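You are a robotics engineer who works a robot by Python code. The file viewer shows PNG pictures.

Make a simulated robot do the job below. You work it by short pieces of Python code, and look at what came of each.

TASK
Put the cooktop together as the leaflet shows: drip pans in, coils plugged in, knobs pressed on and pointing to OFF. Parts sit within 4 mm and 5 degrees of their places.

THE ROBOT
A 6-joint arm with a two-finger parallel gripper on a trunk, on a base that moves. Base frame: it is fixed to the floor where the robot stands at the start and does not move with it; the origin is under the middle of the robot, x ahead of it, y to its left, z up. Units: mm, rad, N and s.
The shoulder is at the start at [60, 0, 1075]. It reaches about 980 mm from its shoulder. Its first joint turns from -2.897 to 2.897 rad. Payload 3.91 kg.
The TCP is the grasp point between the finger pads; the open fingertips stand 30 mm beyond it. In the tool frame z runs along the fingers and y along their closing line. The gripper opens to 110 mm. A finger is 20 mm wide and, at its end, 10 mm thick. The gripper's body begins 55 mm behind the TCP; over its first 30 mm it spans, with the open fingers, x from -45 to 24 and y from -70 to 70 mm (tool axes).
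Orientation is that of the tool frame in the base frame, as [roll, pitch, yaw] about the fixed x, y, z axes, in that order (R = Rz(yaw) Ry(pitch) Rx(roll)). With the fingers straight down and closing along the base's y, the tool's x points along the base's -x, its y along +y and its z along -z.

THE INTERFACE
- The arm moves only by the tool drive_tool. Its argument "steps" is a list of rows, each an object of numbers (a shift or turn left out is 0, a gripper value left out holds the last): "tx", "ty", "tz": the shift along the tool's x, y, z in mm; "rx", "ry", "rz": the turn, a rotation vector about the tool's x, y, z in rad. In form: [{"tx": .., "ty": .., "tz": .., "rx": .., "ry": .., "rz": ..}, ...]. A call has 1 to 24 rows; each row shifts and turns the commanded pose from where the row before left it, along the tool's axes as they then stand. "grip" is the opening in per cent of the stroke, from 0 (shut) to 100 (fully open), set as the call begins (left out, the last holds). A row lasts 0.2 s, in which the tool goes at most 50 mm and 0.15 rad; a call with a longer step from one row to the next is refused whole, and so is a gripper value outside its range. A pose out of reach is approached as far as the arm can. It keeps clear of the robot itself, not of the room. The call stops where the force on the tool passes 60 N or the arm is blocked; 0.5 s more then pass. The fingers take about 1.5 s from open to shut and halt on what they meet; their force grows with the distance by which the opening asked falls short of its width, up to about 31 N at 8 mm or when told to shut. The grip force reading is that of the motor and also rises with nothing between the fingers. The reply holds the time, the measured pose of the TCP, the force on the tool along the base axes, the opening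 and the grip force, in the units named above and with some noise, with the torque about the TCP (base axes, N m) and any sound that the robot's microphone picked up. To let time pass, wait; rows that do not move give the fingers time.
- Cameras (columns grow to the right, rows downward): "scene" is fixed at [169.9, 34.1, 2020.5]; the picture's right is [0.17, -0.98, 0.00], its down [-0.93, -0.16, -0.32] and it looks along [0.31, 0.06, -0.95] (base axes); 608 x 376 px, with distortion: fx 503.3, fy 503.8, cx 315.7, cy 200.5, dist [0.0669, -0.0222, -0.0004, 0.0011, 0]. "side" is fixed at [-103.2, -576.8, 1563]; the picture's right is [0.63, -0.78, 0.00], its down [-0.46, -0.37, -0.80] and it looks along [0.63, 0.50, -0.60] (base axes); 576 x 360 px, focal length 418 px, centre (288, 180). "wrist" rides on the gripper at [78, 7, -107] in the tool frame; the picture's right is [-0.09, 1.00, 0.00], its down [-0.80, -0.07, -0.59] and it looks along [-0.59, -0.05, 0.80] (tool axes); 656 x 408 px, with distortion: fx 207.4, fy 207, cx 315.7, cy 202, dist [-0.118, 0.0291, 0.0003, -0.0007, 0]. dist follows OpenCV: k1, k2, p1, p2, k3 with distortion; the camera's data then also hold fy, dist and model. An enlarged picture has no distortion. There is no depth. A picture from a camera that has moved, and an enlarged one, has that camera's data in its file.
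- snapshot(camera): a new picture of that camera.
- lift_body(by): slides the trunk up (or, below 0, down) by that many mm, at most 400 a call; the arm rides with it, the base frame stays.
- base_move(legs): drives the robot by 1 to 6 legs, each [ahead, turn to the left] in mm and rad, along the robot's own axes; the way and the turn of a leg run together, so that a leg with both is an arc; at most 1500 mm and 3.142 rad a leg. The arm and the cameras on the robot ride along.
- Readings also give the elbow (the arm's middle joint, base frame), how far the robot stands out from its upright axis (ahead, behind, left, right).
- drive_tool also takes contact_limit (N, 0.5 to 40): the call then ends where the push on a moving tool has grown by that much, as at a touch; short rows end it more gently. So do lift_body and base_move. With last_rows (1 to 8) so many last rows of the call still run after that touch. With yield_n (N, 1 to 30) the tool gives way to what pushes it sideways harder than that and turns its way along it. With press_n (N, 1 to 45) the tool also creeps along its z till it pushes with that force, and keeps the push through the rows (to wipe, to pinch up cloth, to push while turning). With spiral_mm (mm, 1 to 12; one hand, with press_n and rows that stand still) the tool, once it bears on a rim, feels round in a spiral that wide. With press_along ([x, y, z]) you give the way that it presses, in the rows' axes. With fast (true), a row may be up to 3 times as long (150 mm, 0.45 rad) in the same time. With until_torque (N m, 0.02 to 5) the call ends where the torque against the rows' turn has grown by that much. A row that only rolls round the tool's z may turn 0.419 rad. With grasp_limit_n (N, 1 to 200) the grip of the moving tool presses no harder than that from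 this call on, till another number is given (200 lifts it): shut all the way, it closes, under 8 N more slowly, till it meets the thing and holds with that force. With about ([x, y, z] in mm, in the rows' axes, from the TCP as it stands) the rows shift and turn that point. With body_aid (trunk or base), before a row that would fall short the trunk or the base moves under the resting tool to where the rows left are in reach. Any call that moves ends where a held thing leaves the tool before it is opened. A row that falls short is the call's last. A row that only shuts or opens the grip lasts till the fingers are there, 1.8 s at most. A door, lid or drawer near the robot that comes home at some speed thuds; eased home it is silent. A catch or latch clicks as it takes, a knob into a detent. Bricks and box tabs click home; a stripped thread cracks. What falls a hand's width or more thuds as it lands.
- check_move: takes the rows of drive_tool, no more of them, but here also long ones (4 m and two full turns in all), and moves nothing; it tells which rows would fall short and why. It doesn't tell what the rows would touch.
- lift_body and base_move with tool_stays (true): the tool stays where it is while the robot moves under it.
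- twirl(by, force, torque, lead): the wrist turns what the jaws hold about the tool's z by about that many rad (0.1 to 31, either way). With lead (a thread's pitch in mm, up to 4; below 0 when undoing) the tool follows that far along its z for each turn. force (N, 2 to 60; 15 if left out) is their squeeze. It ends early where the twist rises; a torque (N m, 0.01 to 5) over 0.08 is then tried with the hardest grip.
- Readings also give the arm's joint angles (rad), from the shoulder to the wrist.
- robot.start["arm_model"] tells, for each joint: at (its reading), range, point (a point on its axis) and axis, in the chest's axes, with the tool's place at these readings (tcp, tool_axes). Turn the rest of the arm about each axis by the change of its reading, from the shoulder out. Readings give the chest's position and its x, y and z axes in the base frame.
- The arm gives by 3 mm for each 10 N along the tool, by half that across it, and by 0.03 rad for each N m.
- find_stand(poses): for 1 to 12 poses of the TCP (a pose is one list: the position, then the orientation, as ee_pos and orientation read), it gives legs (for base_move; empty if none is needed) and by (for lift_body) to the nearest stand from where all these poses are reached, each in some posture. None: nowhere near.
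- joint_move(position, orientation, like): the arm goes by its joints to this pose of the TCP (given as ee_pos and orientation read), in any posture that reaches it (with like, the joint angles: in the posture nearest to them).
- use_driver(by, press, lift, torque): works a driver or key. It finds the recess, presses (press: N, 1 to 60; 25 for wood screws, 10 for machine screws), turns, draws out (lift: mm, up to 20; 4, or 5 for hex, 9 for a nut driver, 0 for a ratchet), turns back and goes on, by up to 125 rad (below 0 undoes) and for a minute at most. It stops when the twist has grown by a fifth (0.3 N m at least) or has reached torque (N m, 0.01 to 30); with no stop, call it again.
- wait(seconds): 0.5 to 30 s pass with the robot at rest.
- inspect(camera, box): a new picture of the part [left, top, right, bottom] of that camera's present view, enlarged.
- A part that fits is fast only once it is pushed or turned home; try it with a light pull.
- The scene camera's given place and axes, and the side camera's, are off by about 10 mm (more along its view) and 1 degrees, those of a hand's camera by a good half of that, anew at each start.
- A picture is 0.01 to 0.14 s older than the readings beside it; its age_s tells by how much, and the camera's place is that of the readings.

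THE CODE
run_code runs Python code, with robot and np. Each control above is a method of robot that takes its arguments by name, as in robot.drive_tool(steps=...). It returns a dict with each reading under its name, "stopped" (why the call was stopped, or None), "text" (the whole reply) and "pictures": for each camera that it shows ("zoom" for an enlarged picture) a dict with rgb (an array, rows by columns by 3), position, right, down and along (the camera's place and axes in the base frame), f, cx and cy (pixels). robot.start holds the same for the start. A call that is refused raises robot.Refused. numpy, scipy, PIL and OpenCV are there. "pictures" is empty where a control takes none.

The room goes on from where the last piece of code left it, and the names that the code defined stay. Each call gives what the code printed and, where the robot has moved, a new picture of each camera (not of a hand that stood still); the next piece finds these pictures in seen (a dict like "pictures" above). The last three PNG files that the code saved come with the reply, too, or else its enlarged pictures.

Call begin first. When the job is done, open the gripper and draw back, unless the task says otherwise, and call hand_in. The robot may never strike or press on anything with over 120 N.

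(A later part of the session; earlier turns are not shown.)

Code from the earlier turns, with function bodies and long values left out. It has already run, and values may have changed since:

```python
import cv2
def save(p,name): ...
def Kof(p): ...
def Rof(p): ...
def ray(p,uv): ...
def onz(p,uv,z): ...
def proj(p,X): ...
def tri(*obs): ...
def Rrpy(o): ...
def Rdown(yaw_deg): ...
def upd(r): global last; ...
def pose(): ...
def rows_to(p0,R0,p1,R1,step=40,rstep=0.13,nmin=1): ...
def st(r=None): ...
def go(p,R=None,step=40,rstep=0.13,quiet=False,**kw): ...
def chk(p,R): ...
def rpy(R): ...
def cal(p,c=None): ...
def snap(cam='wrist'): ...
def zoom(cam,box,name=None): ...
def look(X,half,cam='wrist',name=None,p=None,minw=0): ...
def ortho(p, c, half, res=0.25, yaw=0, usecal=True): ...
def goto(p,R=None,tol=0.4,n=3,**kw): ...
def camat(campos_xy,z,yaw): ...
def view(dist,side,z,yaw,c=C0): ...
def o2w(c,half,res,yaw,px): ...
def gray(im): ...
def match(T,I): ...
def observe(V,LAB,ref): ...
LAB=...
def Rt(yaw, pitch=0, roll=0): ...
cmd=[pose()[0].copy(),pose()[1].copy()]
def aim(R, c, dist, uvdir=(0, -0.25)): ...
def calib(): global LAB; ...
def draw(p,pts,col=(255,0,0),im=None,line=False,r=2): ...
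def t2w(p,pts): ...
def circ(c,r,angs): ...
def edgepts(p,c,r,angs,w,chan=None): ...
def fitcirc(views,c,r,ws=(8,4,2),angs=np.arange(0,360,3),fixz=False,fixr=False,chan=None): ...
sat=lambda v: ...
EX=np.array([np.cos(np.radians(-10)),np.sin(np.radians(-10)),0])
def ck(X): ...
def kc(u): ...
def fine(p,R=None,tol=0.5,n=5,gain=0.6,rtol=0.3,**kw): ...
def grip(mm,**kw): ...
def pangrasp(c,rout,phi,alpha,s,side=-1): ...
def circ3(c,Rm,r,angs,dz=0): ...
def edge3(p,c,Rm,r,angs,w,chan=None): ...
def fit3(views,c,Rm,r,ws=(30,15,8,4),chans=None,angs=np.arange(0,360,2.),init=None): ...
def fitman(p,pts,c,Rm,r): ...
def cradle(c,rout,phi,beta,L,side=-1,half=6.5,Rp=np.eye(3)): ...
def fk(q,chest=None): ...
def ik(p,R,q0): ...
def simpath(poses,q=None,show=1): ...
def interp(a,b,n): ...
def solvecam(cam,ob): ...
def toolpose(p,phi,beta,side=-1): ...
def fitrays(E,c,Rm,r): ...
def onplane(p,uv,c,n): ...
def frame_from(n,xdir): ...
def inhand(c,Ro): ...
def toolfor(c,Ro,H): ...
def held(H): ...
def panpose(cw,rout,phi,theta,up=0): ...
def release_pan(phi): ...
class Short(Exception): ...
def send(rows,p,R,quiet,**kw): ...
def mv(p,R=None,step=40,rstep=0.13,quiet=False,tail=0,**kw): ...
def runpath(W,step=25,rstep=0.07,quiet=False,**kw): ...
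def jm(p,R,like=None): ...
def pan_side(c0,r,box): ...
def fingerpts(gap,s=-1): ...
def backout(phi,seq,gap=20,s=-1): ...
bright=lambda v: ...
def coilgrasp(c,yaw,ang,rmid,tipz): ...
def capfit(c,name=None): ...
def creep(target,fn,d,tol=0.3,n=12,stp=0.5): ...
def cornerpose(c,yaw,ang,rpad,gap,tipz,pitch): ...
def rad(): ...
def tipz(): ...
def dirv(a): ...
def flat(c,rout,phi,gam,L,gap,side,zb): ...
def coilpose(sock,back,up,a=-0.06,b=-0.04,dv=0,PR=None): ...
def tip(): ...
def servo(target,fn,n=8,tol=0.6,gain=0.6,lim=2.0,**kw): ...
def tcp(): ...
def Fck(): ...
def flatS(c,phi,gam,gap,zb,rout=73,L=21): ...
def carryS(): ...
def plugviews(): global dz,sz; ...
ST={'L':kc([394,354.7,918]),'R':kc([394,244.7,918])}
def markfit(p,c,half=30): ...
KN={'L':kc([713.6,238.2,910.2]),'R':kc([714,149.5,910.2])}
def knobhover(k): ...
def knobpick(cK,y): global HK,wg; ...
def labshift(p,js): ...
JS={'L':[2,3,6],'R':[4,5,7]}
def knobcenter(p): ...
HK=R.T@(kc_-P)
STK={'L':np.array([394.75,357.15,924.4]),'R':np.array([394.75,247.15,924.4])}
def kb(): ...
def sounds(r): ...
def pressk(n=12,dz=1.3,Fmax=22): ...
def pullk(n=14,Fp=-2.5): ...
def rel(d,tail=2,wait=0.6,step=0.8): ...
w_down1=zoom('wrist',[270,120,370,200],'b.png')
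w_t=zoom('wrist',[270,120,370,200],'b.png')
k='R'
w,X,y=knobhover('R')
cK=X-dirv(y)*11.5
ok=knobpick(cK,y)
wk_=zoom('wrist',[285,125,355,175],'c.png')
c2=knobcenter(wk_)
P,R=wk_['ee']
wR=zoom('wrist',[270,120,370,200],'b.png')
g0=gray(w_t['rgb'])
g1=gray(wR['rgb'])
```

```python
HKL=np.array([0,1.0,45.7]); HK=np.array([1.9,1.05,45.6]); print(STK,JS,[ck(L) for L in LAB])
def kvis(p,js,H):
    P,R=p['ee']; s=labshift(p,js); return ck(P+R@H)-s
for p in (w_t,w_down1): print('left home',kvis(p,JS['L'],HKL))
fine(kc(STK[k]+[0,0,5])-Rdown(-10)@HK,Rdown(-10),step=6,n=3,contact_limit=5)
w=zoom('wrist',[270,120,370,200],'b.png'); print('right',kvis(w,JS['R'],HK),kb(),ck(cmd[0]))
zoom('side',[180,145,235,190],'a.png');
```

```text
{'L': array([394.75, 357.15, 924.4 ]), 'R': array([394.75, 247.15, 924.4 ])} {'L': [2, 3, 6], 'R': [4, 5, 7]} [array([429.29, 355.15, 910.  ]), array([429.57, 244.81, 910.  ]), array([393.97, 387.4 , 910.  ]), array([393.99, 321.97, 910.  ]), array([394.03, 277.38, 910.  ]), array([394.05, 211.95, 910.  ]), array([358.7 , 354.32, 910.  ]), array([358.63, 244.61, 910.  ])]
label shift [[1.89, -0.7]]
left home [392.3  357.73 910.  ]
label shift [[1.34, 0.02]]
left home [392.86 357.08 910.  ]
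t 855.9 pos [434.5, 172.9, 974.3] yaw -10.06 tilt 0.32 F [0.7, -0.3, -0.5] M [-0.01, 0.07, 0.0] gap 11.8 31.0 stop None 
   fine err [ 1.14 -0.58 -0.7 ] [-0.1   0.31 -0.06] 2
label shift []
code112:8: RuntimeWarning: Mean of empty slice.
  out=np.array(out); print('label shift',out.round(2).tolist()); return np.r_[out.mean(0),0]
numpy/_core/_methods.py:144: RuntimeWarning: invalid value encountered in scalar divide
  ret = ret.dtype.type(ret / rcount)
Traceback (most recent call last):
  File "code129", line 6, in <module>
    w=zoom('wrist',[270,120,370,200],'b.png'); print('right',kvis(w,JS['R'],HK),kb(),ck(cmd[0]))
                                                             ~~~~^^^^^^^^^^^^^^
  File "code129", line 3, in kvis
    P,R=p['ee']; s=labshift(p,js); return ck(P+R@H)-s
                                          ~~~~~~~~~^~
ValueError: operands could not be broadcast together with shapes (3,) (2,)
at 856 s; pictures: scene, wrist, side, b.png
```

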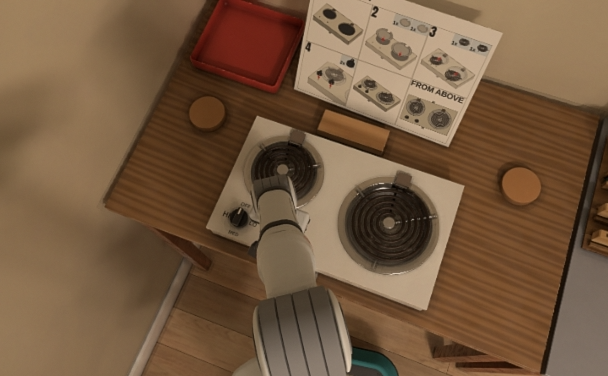

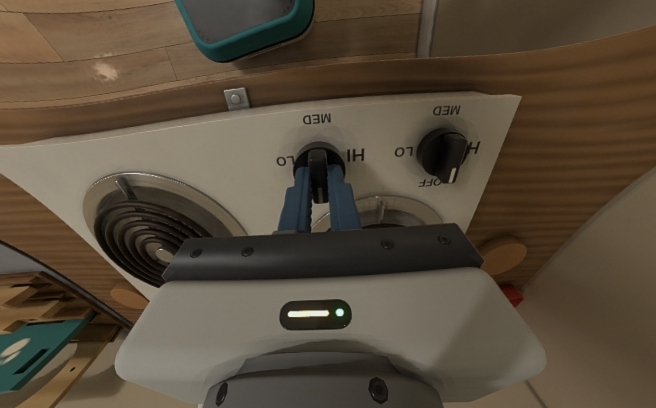

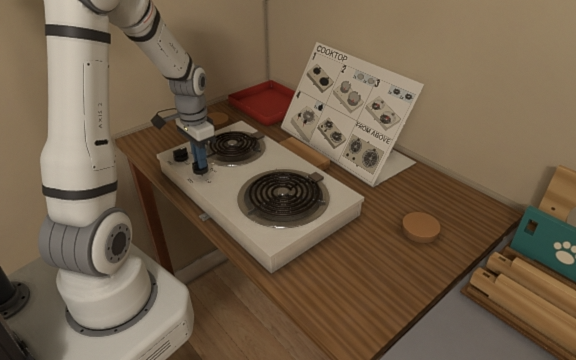

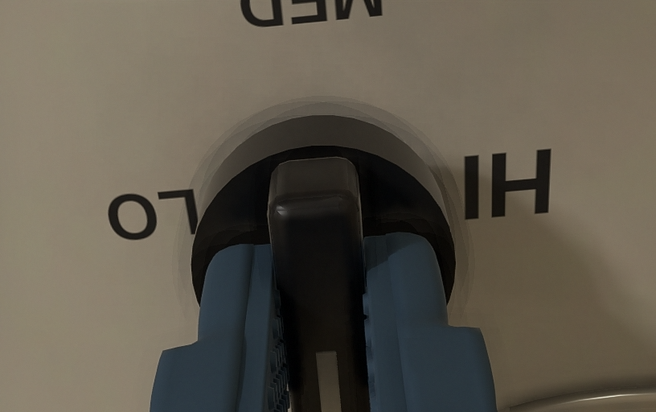

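```python
def kref(p):
    out=[]
    for L,hh in [([394,392,910],(6,6)),([394,316,910],(6,6)),([358.7,355,910],(6,6))]:
        L=np.array(L,float); L2=L-[0,110,0]
        T=gray(ortho(w_t,kc(L),7,0.1,-10)); G=gray(ortho(p,kc(L2),12,0.1,-10))
        px,s=match(T,G); d=ck(o2w(kc(L2),12,0.1,-10,px))-L2; out.append(np.r_[d[:2],s])
    out=np.array(out); P,R=w_t['ee']; home=ck(P+R@HKL)-[0,110,0]
    P,R=p['ee']; now=ck(P+R@HK); g=out[out[:,2]>0.85]
    e=home[:2]+g[:,:2].mean(0)-now[:2]; print(out.round(2).tolist(),'needed shift',e.round(2),'kb',now); return e
w=zoom('wrist',[262,105,378,185],'b.png'); e=kref(w)
zoom('side',[180,145,235,190],'a.png');
```

```text
Traceback (most recent call last):
  File "code130", line 10, in <module>
    w=zoom('wrist',[262,105,378,185],'b.png'); e=kref(w)
                                                 ~~~~^^^
  File "code130", line 6, in kref
    px,s=match(T,G); d=ck(o2w(kc(L2),12,0.1,-10,px))-L2; out.append(np.r_[d[:2],s])
                          ~~~^^^^^^^^^^^^^^^^^^^^^^
  File "code11", line 5, in o2w
    return np.array(c,float)-(px[1]-(n-1)/2)*res*ex-(px[0]-(n-1)/2)*res*ey
                              ~~^^^
TypeError: 'NoneType' object is not subscriptable
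at 856 s; pictures: b.png
```

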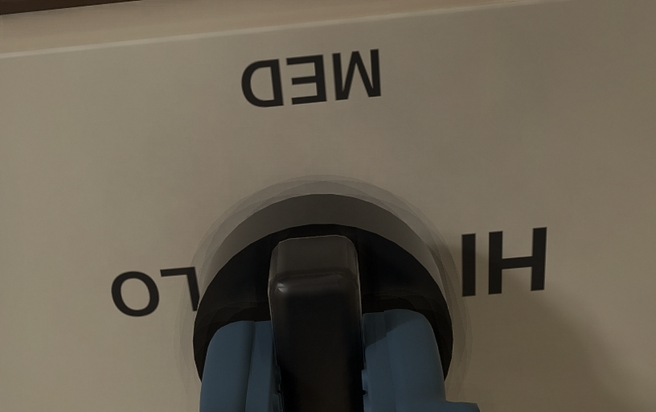

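```python
A=ortho(w_t,kc([385,357,910]),50,0.2,-10); B=ortho(w,kc([385,247,910]),50,0.2,-10); save(np.hstack([A,B]),'a.png')
```

```text
at 856 s; pictures: a.png
```

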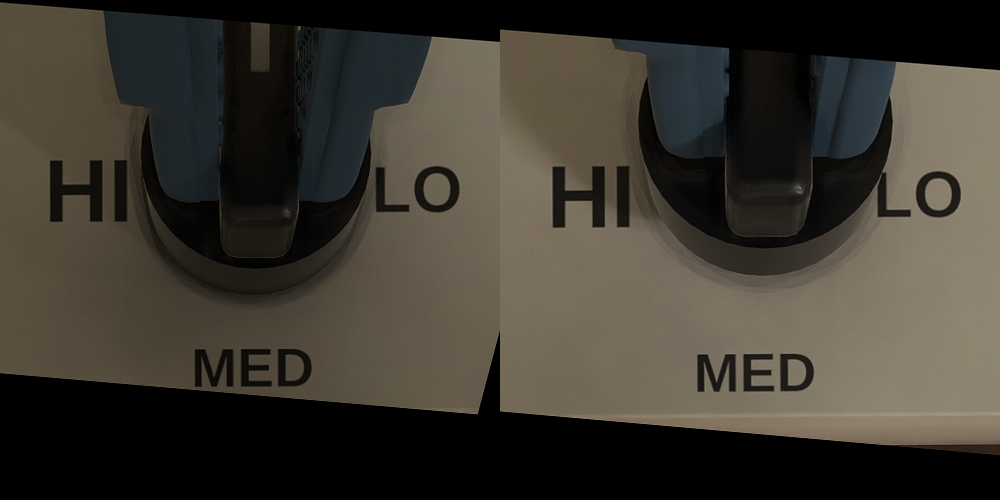

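```python
def kref(p):
    out=[]
    for L,hh in [([397,391,910],8),([397,317,910],5.5),([362,355,910],4.5)]:
        L=np.array(L,float); L2=L-[0,110,0]
        T=gray(ortho(w_t,kc(L),hh,0.1,-10)); G=gray(ortho(p,kc(L2),hh+4,0.1,-10))
        px,s=match(T,G)
        if px is None: continue
        d=ck(o2w(kc(L2),hh+4,0.1,-10,px))-L2; out.append(np.r_[d[:2],s])
    out=np.array(out); P,R=w_t['ee']; home=ck(P+R@HKL)-[0,110,0]
    P,R=p['ee']; now=ck(P+R@HK); g=out[out[:,2]>0.85]
    e=home[:2]+g[:,:2].mean(0)-now[:2]; print(out.round(2).tolist(),'needed shift',e.round(2),'kb',now); return e
e=kref(w)
for i in range(5):
    if np.abs(e).max()<0.35: break
    rel(np.r_[e*0.8,-0.4],wait=0.5); w=zoom('wrist',[262,105,378,185],'b.png'); e=kref(w)
```

```text
[[-1.16, -0.49, 0.97], [-1.01, -0.28, 1.0], [-0.99, -0.48, 1.0]] needed shift [-2.61 -0.04] kb [395.75 246.66 928.71]
cmd [395.2 247.1 971.3] kb [392.45 247.5  929.61] F [-0.3 -0.4 -0.2] [0.03, -0.03, -0.01] 11.8 []
[[1.47, -0.42, 0.97], [1.6, -0.61, 1.0], [1.43, -0.57, 0.99]] needed shift [ 3.24 -1.  ] kb [392.45 247.5  929.61]
cmd [397.7 246.3 970.9] kb [393.85 247.03 930.31] F [-0.1 -0.1 -0.5] [0.0, 0.0, 0.0] 11.8 []
[[-0.68, 0.46, 0.97], [-0.54, 0.12, 0.99], [-0.77, 0.23, 0.99]] needed shift [-0.33  0.26] kb [393.85 247.03 930.31]
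at 859 s; pictures: scene, wrist, side, b.png
```

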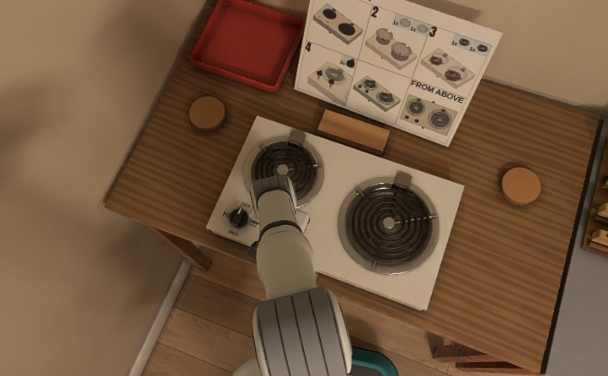

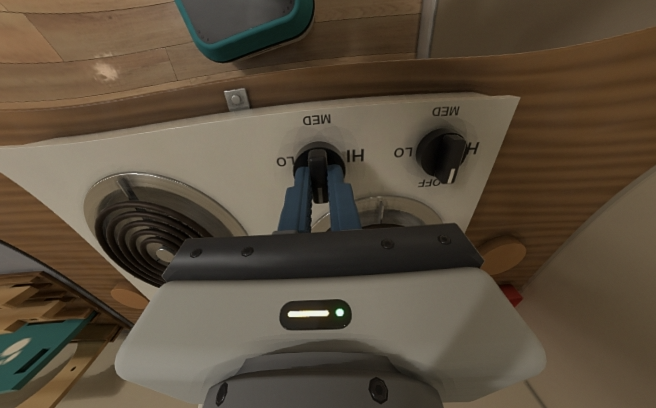

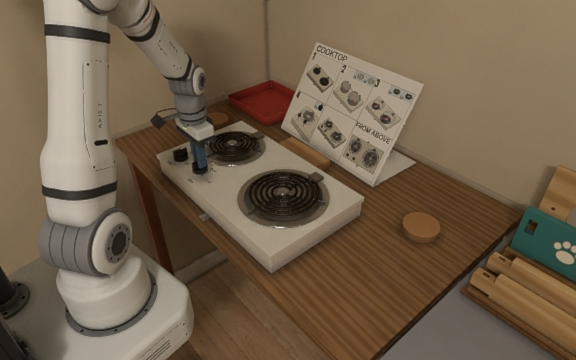

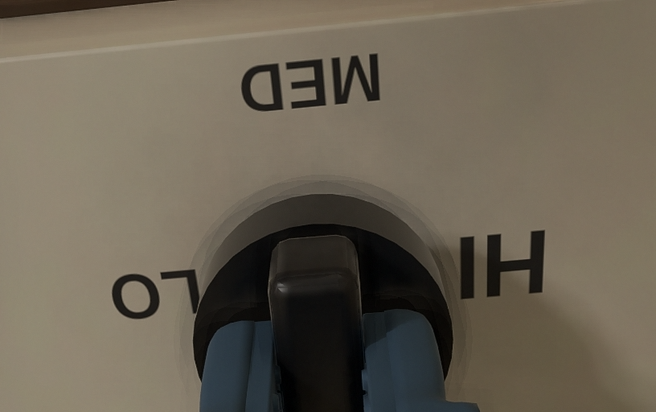

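```python
rel([-0.4,0.25,-2],wait=0.5)
for i in range(20):
    F=Fck(); d=np.clip(F*0.1,-0.5,0.5)*(np.abs(F)>1.2); d[2]=-1.3
    r=rel(d,wait=0.5)
    z=kb()[2]
    if r['stopped'] or (Fck()[2]>6 and z>913) or Fck()[2]>17: break
w=zoom('wrist',[262,105,378,185],'b.png'); e=kref(w)
```

```text
cmd [397.3 246.6 968.9] kb [393.72 247.82 927.21] F [ 0.4 -0.1 -0.1] [-0.03, 0.0, 0.01] 11.8 []
cmd [397.3 246.6 967.6] kb [393.98 248.07 925.21] F [ 0.3 -0.1 -0. ] [0.0, -0.01, 0.0] 11.8 []
cmd [397.3 246.6 966.3] kb [394.75 247.7  925.31] F [ 0.4 -0.  -0.3] [0.01, 0.01, -0.03] 11.8 []
cmd [397.3 246.6 965. ] kb [392.72 248.26 923.71] F [-0.3  0.2  0. ] [0.02, 0.01, 0.0] 11.8 []
cmd [397.3 246.6 963.7] kb [393.69 247.5  923.61] F [-0.6  0.9  2.4] [0.04, 0.01, -0.01] 11.8 []
cmd [397.3 246.6 962.4] kb [395.51 247.61 920.4 ] F [2.4 0.3 0.8] [0.01, -0.1, 0.01] 11.8 []
cmd [397.6 246.6 961.1] kb [395.55 247.41 920.1 ] F [3.1 0.8 3. ] [-0.03, -0.15, -0.01] 11.8 []
cmd [397.9 246.6 959.8] kb [396.05 249.64 919.1 ] F [ 3.  -1.7  1. ] [-0.07, -0.08, 0.01] 11.8 []
cmd [398.2 246.4 958.5] kb [396.1  249.58 918.61] F [ 0.4 -0.  -0.2] [-0.02, 0.01, 0.02] 11.8 []
cmd [398.2 246.4 957.2] kb [396.71 248.46 916.81] F [ 0.3 -0.2 -0.4] [0.0, 0.0, -0.03] 11.8 []
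cmd [398.2 246.4 955.9] kb [395.22 247.08 915.61] F [ 0.1  0.1 -0.2] [0.01, -0.02, 0.0] 11.8 []
cmd [398.2 246.4 954.6] kb [395.39 248.12 914.21] F [2.  0.3 0.4] [-0.04, -0.08, 0.01] 11.8 []
cmd [398.4 246.4 953.3] kb [396.53 247.72 912.61] F [-0.1  0.  -0.1] [0.02, 0.01, 0.02] 11.8 []
cmd [398.4 246.4 952. ] kb [395.19 248.4  911.11] F [ 0.3 -0.1 -0.1] [-0.02, 0.0, 0.01] 11.8 []
cmd [398.4 246.4 950.7] kb [395.45 248.34 911.31] F [-0.2 -0.3  3.8] [0.0, -0.03, -0.02] 11.8 []
cmd [398.4 246.4 949.4] kb [395.45 248.34 911.31] F [-3.3 -0.8  3.6] [0.02, 0.03, 0.02] 11.8 []
cmd [398.1 246.4 948.1] kb [395.34 248.42 911.31] F [ 0.4 -3.5  8.4] [-0.05, 0.0, -0.02] 11.8 []
cmd [398.1 246.1 946.8] kb [395.38 248.46 911.31] F [ 2.3 -2.8 10.7] [-0.08, -0.03, 0.01] 11.8 []
cmd [398.3 245.8 945.5] kb [395.4  248.45 911.31] F [ 0.9  0.2 15.7] [-0.03, 0.04, 0.03] 11.8 []
cmd [398.3 245.8 944.2] kb [395.45 248.47 911.31] F [-1.6 -1.  18.2] [-0.07, 0.02, 0.0] 11.8 []
[[0.44, 0.56, 0.97], [0.54, 0.4, 1.0], [0.42, 0.4, 1.0]] needed shift [-0.8  -0.99] kb [395.45 248.47 911.31]
at 888 s; pictures: scene, wrist, side, b.png
```

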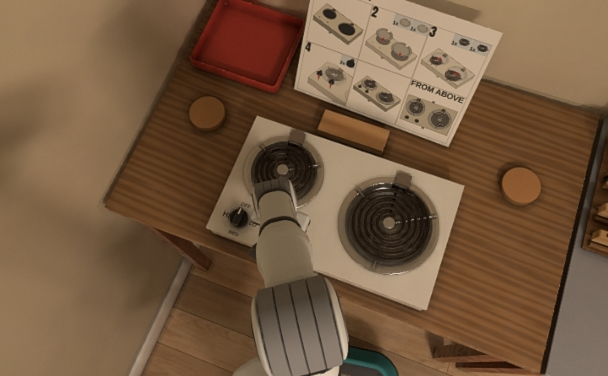

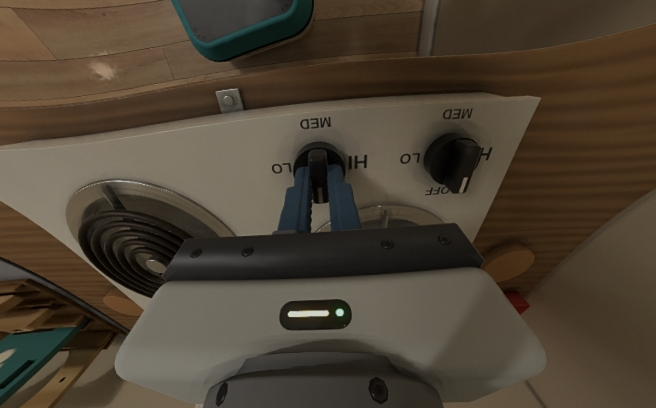

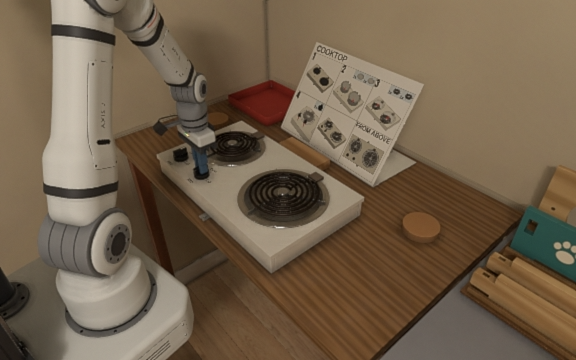

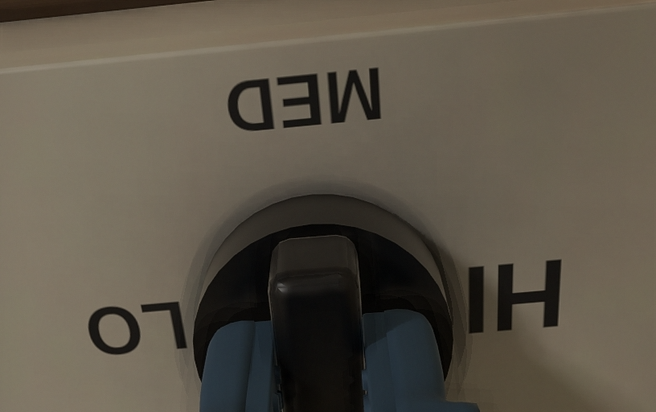

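```python
rel([0,0.3,4],step=1.3); rel([0,0,2.0],step=1.3); rel([0,0,0.8])
for i in range(8):
    r=rel([0,0,0.4],wait=1)
    if Fck()[2]<-1.8: break
w=zoom('wrist',[262,105,378,185],'b.png'); e=kref(w)
```

```text
cmd [398.3 246.1 948.2] kb [395.45 248.47 911.31] F [-2.1  2.4  7.3] [0.05, -0.01, 0.0] 11.8 []
cmd [398.3 246.1 950.2] kb [395.45 248.38 911.31] F [-0.8 -0.1  2.9] [-0.01, -0.04, -0.02] 11.8 []
cmd [398.3 246.1 951. ] kb [395.45 248.38 911.31] F [-0.7 -0.1 -0. ] [0.01, -0.07, 0.02] 11.8 []
cmd [398.3 246.1 951.4] kb [395.45 248.38 911.31] F [-0.4 -0.2  0.3] [0.0, -0.03, 0.01] 11.8 []
cmd [398.3 246.1 951.8] kb [395.45 248.38 911.31] F [-0.7 -0.4 -2.5] [0.03, -0.06, 0.0] 11.8 []
[[0.47, 0.48, 0.98], [0.56, 0.3, 1.0], [0.43, 0.31, 1.0]] needed shift [-0.78 -0.98] kb [395.45 248.38 911.31]
at 896 s; pictures: scene, wrist, side, b.png
```

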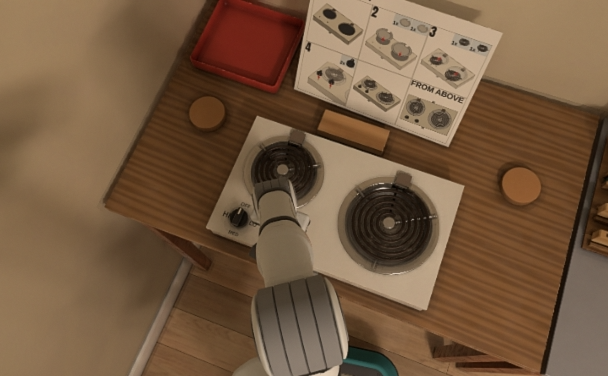

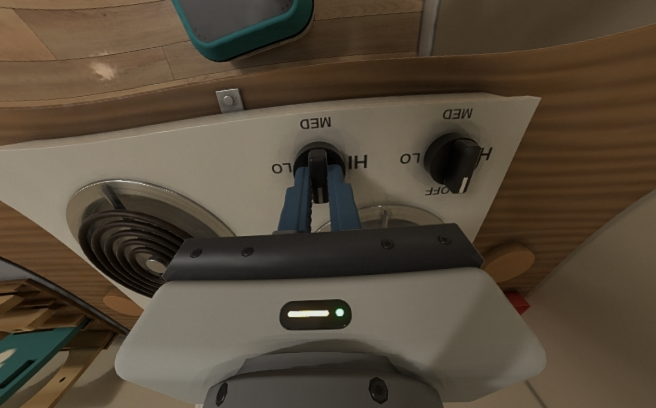

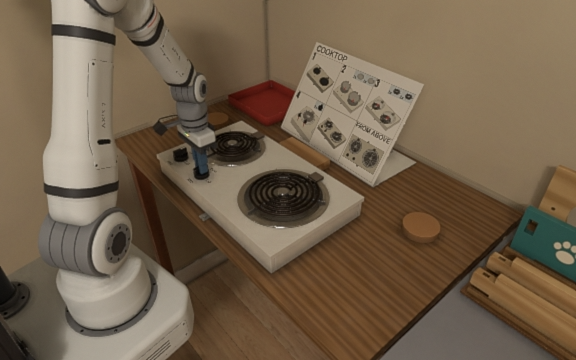

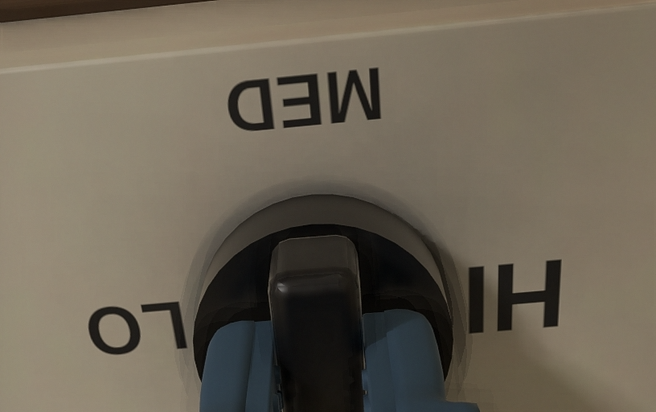

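```python
rel([0,0,0.4],wait=1.5)
held=Fck()[2]<-1.5; print('held',held)
rel([0,0,-3.3],step=1.2)
if held:
    grip(32); upd(robot.wait(seconds=0.5))
    mv(cmd[0]+[0,0,30],step=4,contact_limit=8)
    wR2=look(kc([394.8,247.2,935]),35,minw=60,name='a.png')
    mv(cmd[0]+[0,0,50],step=15)
    zoom('side',[160,135,230,190],'b.png');
```

```text
cmd [398.3 246.1 952.2] kb [395.45 248.38 911.31] F [-1.1 -0.7 -2.6] [0.01, -0.06, -0.03] 11.8 []
held True
cmd [398.3 246.1 948.9] kb [395.37 248.35 911.31] F [-0.2  2.9  4.9] [0.02, 0.0, 0.0] 11.8 []
t 900.8 pos [434.6, 174.7, 956.7] yaw -10.12 tilt 0.30 F [-0.7, -0.2, 0.2] M [0.01, -0.02, -0.01] gap 31.9 0.0 stop None 
t 903.4 pos [434.3, 172.7, 984.8] yaw -10.12 tilt 0.30 F [-0.5, 0.3, -0.4] M [0.0, 0.02, 0.03] gap 31.9 0.1 stop None 
   err [-0.67 -0.47  5.9  -0.    0.19 -0.26]
t 904.7 pos [435.3, 174.8, 1033.2] yaw -10.12 tilt 0.30 F [0.8, -0.7, 1.0] M [-0.01, -0.02, 0.0] gap 31.9 0.1 stop None 
   err [ 0.33  1.63  4.3  -0.    0.19 -0.26]
at 905 s; pictures: scene, wrist, side, a.png, b.png
```

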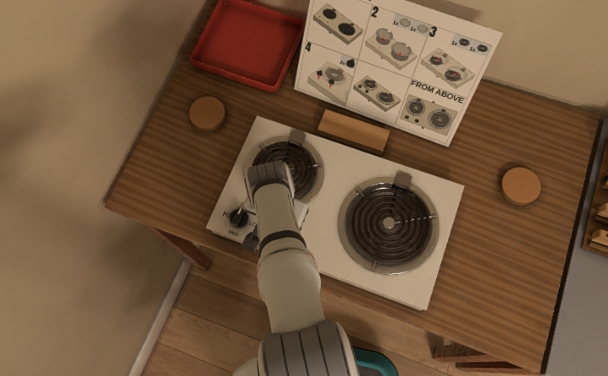

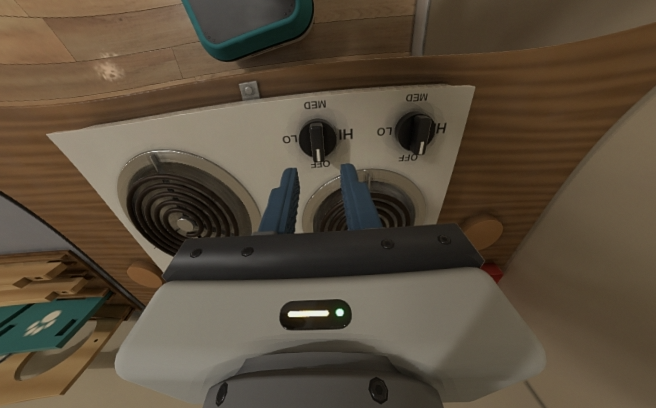

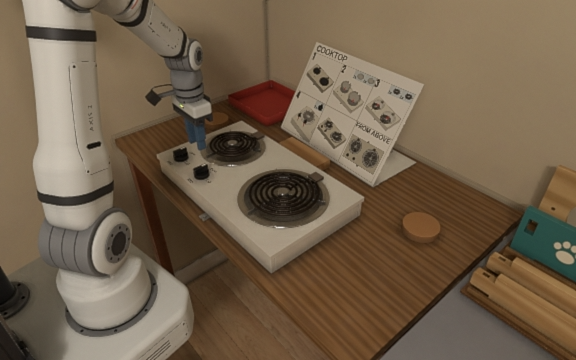

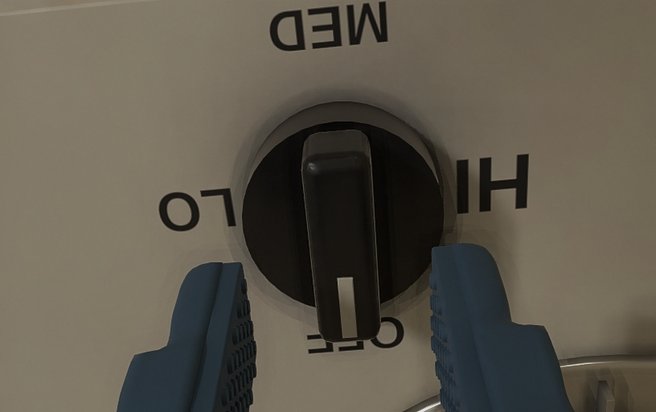

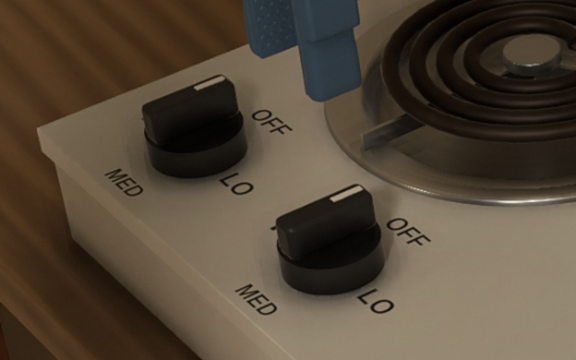

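```python
mv(kc([470,302,1030]),Rdown(-10),step=20,tail=2,grip=100)
outs=[]
for kk,v in (('L',357.2),('R',247.2)):
    c=kc([394.8,v,940]); p=look(c,45,minw=60,name='c.png')
    o=ortho(p,c,30,0.1,-10); g=gray(o); n=o.shape[0]
    sub=np.zeros_like(g,bool); sub[90:280,240:360]=True
    th=(np.percentile(g[sub],99)+np.percentile(g[280:340,280:320],50))/2
    m=((g>th)&sub).astype(np.uint8); kq,lab,s,cen=cv2.connectedComponentsWithStats(m)
    for j in range(1,kq):
        if s[j,4]>1500:
            pts=np.c_[np.nonzero(lab==j)][:,::-1].astype(float); mu=pts.mean(0); u_,sv,vt=np.linalg.svd(pts-mu,full_matrices=False); d=vt[0]*np.sign(-vt[0][1])
            print(kk,'area',s[j,4],'len',(sv/np.sqrt(len(pts))*np.sqrt(12)*0.1).round(1),'angle from OFF %.1f'%np.degrees(np.arctan2(-d[0],-d[1])),ck(o2w(c,30,0.1,-10,mu)))
    outs.append(ortho(p,kc([394.8,v,925]),48,0.2,-10))
save(np.hstack(outs),'a.png')
```

```text
t 906.4 pos [516.0, 216.4, 1037.0] yaw -10.12 tilt 0.19 F [-0.2, 0.3, 0.3] M [-0.04, -0.01, -0.01] gap 109.5 0.1 stop None 
   err [ 0.7   0.6   7.   -0.12 -0.15 -0.12]
L area 4274 len [13.7  3.1] angle from OFF -0.3 [406.76 357.65 940.  ]
R area 4235 len [13.7  3.1] angle from OFF -0.1 [407.16 245.96 940.  ]
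at 906 s; pictures: scene, wrist, side, c.png, a.png
```

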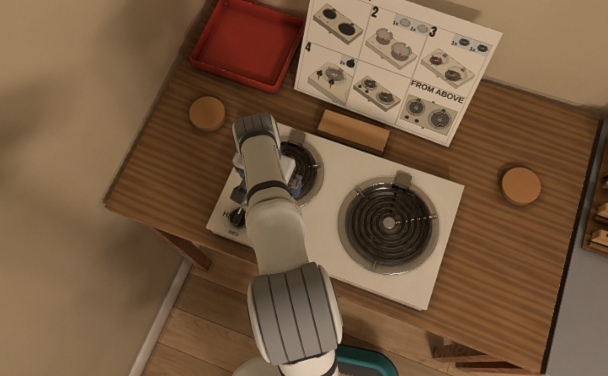

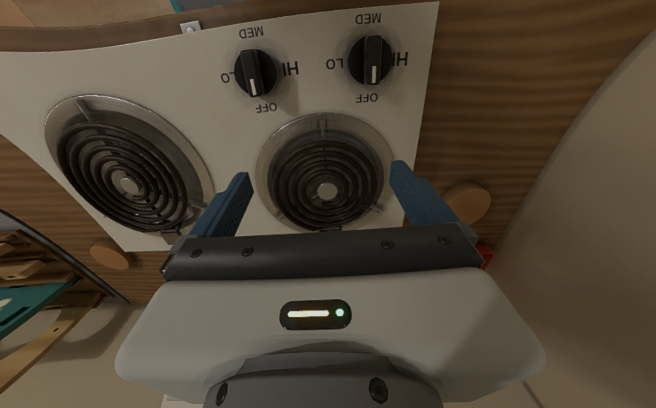

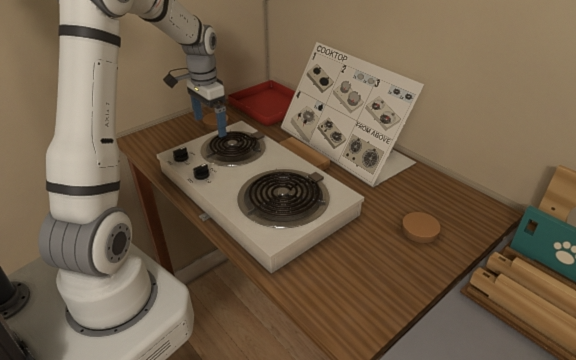

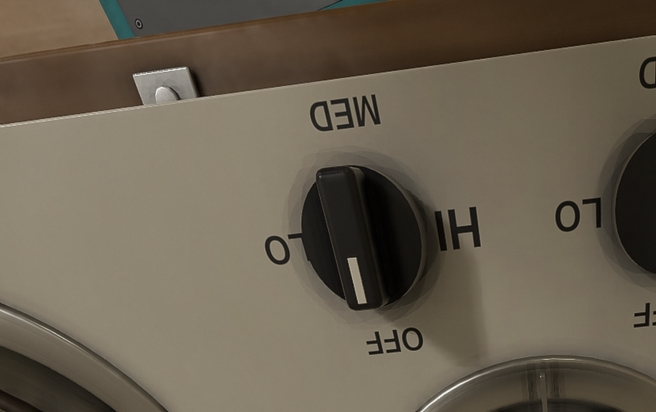

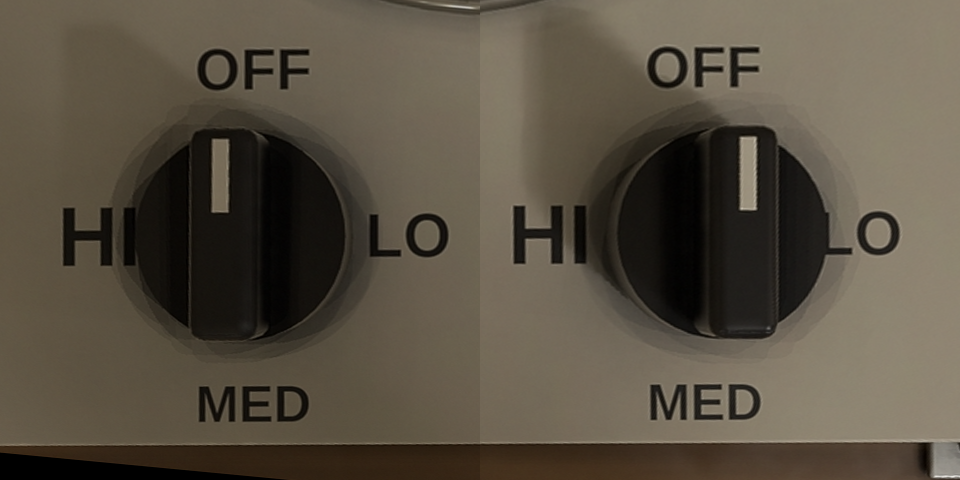

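```python
outs=[]
mv(kc([560,308,1070]),Rdown(-10),step=25,tail=2)
p=look(kc([536.4,308.3,915]),110,minw=60,name='c.png'); outs.append(ortho(p,kc([536.4,308.3,915]),130,0.5,-10))
mv(kc([550,38,1100]),Rdown(-10),step=30,tail=2)
p=look(kc([503,38,915]),135,minw=60,name='c.png'); outs.append(ortho(p,kc([503,38,915]),130,0.5,-10))
save(np.hstack(outs),'a.png')
mv(kc([430,-150,1200]),Rdown(-10),step=30,tail=2)
zoom('scene',[190,100,480,320],'b.png'); zoom('scene',[385,70,485,145],'c.png');
```

```text
t 907.9 pos [607.4, 204.9, 1074.1] yaw -10.00 tilt 0.15 F [0.7, -0.2, -0.8] M [-0.03, -0.03, -0.02] gap 109.5 0.1 stop None 
   err [ 2.42 -1.18  4.1   0.11  0.1  -0.  ]
t 910.5 pos [551.4, -57.0, 1103.2] yaw -10.00 tilt 0.15 F [0.5, 0.2, -0.9] M [0.0, 0.04, -0.01] gap 109.5 0.0 stop None 
   err [ 3.16  1.08  3.2   0.11  0.1  -0.  ]
t 912.8 pos [397.5, -223.1, 1203.6] yaw -10.00 tilt 0.09 F [-0.1, -0.1, 0.6] M [0.0, 0.03, -0.01] gap 109.5 0.0 stop None 
   err [ 0.08 -0.71  3.6   0.09 -0.02 -0.  ]
at 913 s; pictures: scene, wrist, side, a.png, b.png, c.png
```

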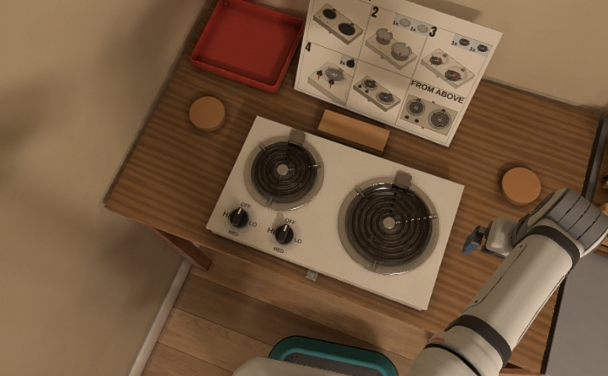

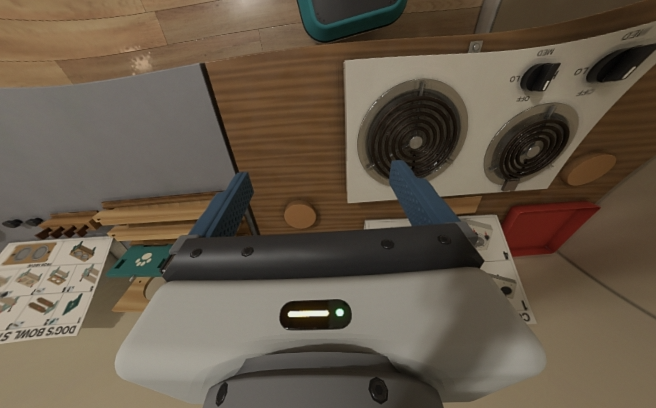

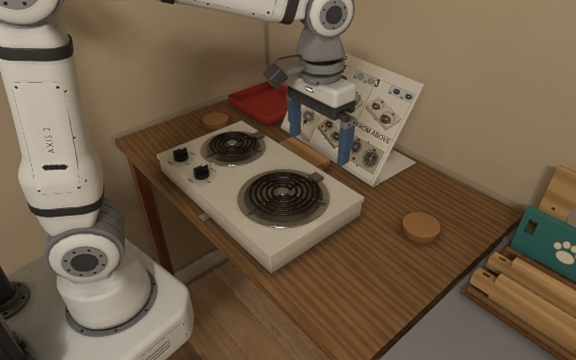

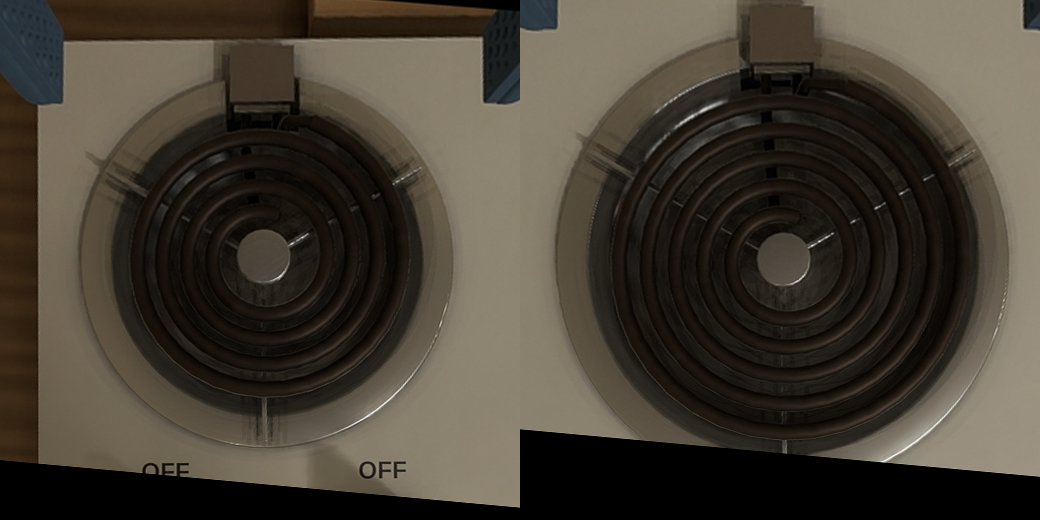

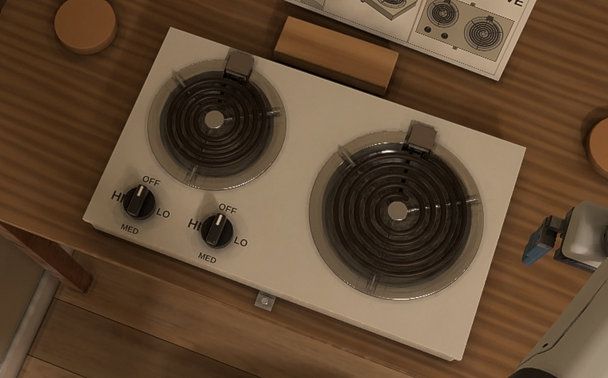

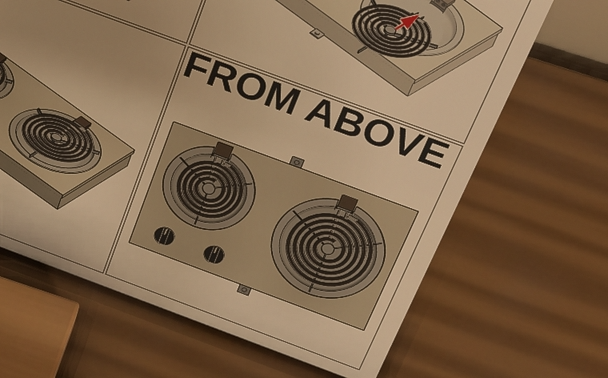

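Request:
hand_in()

```text
Handed in.
```

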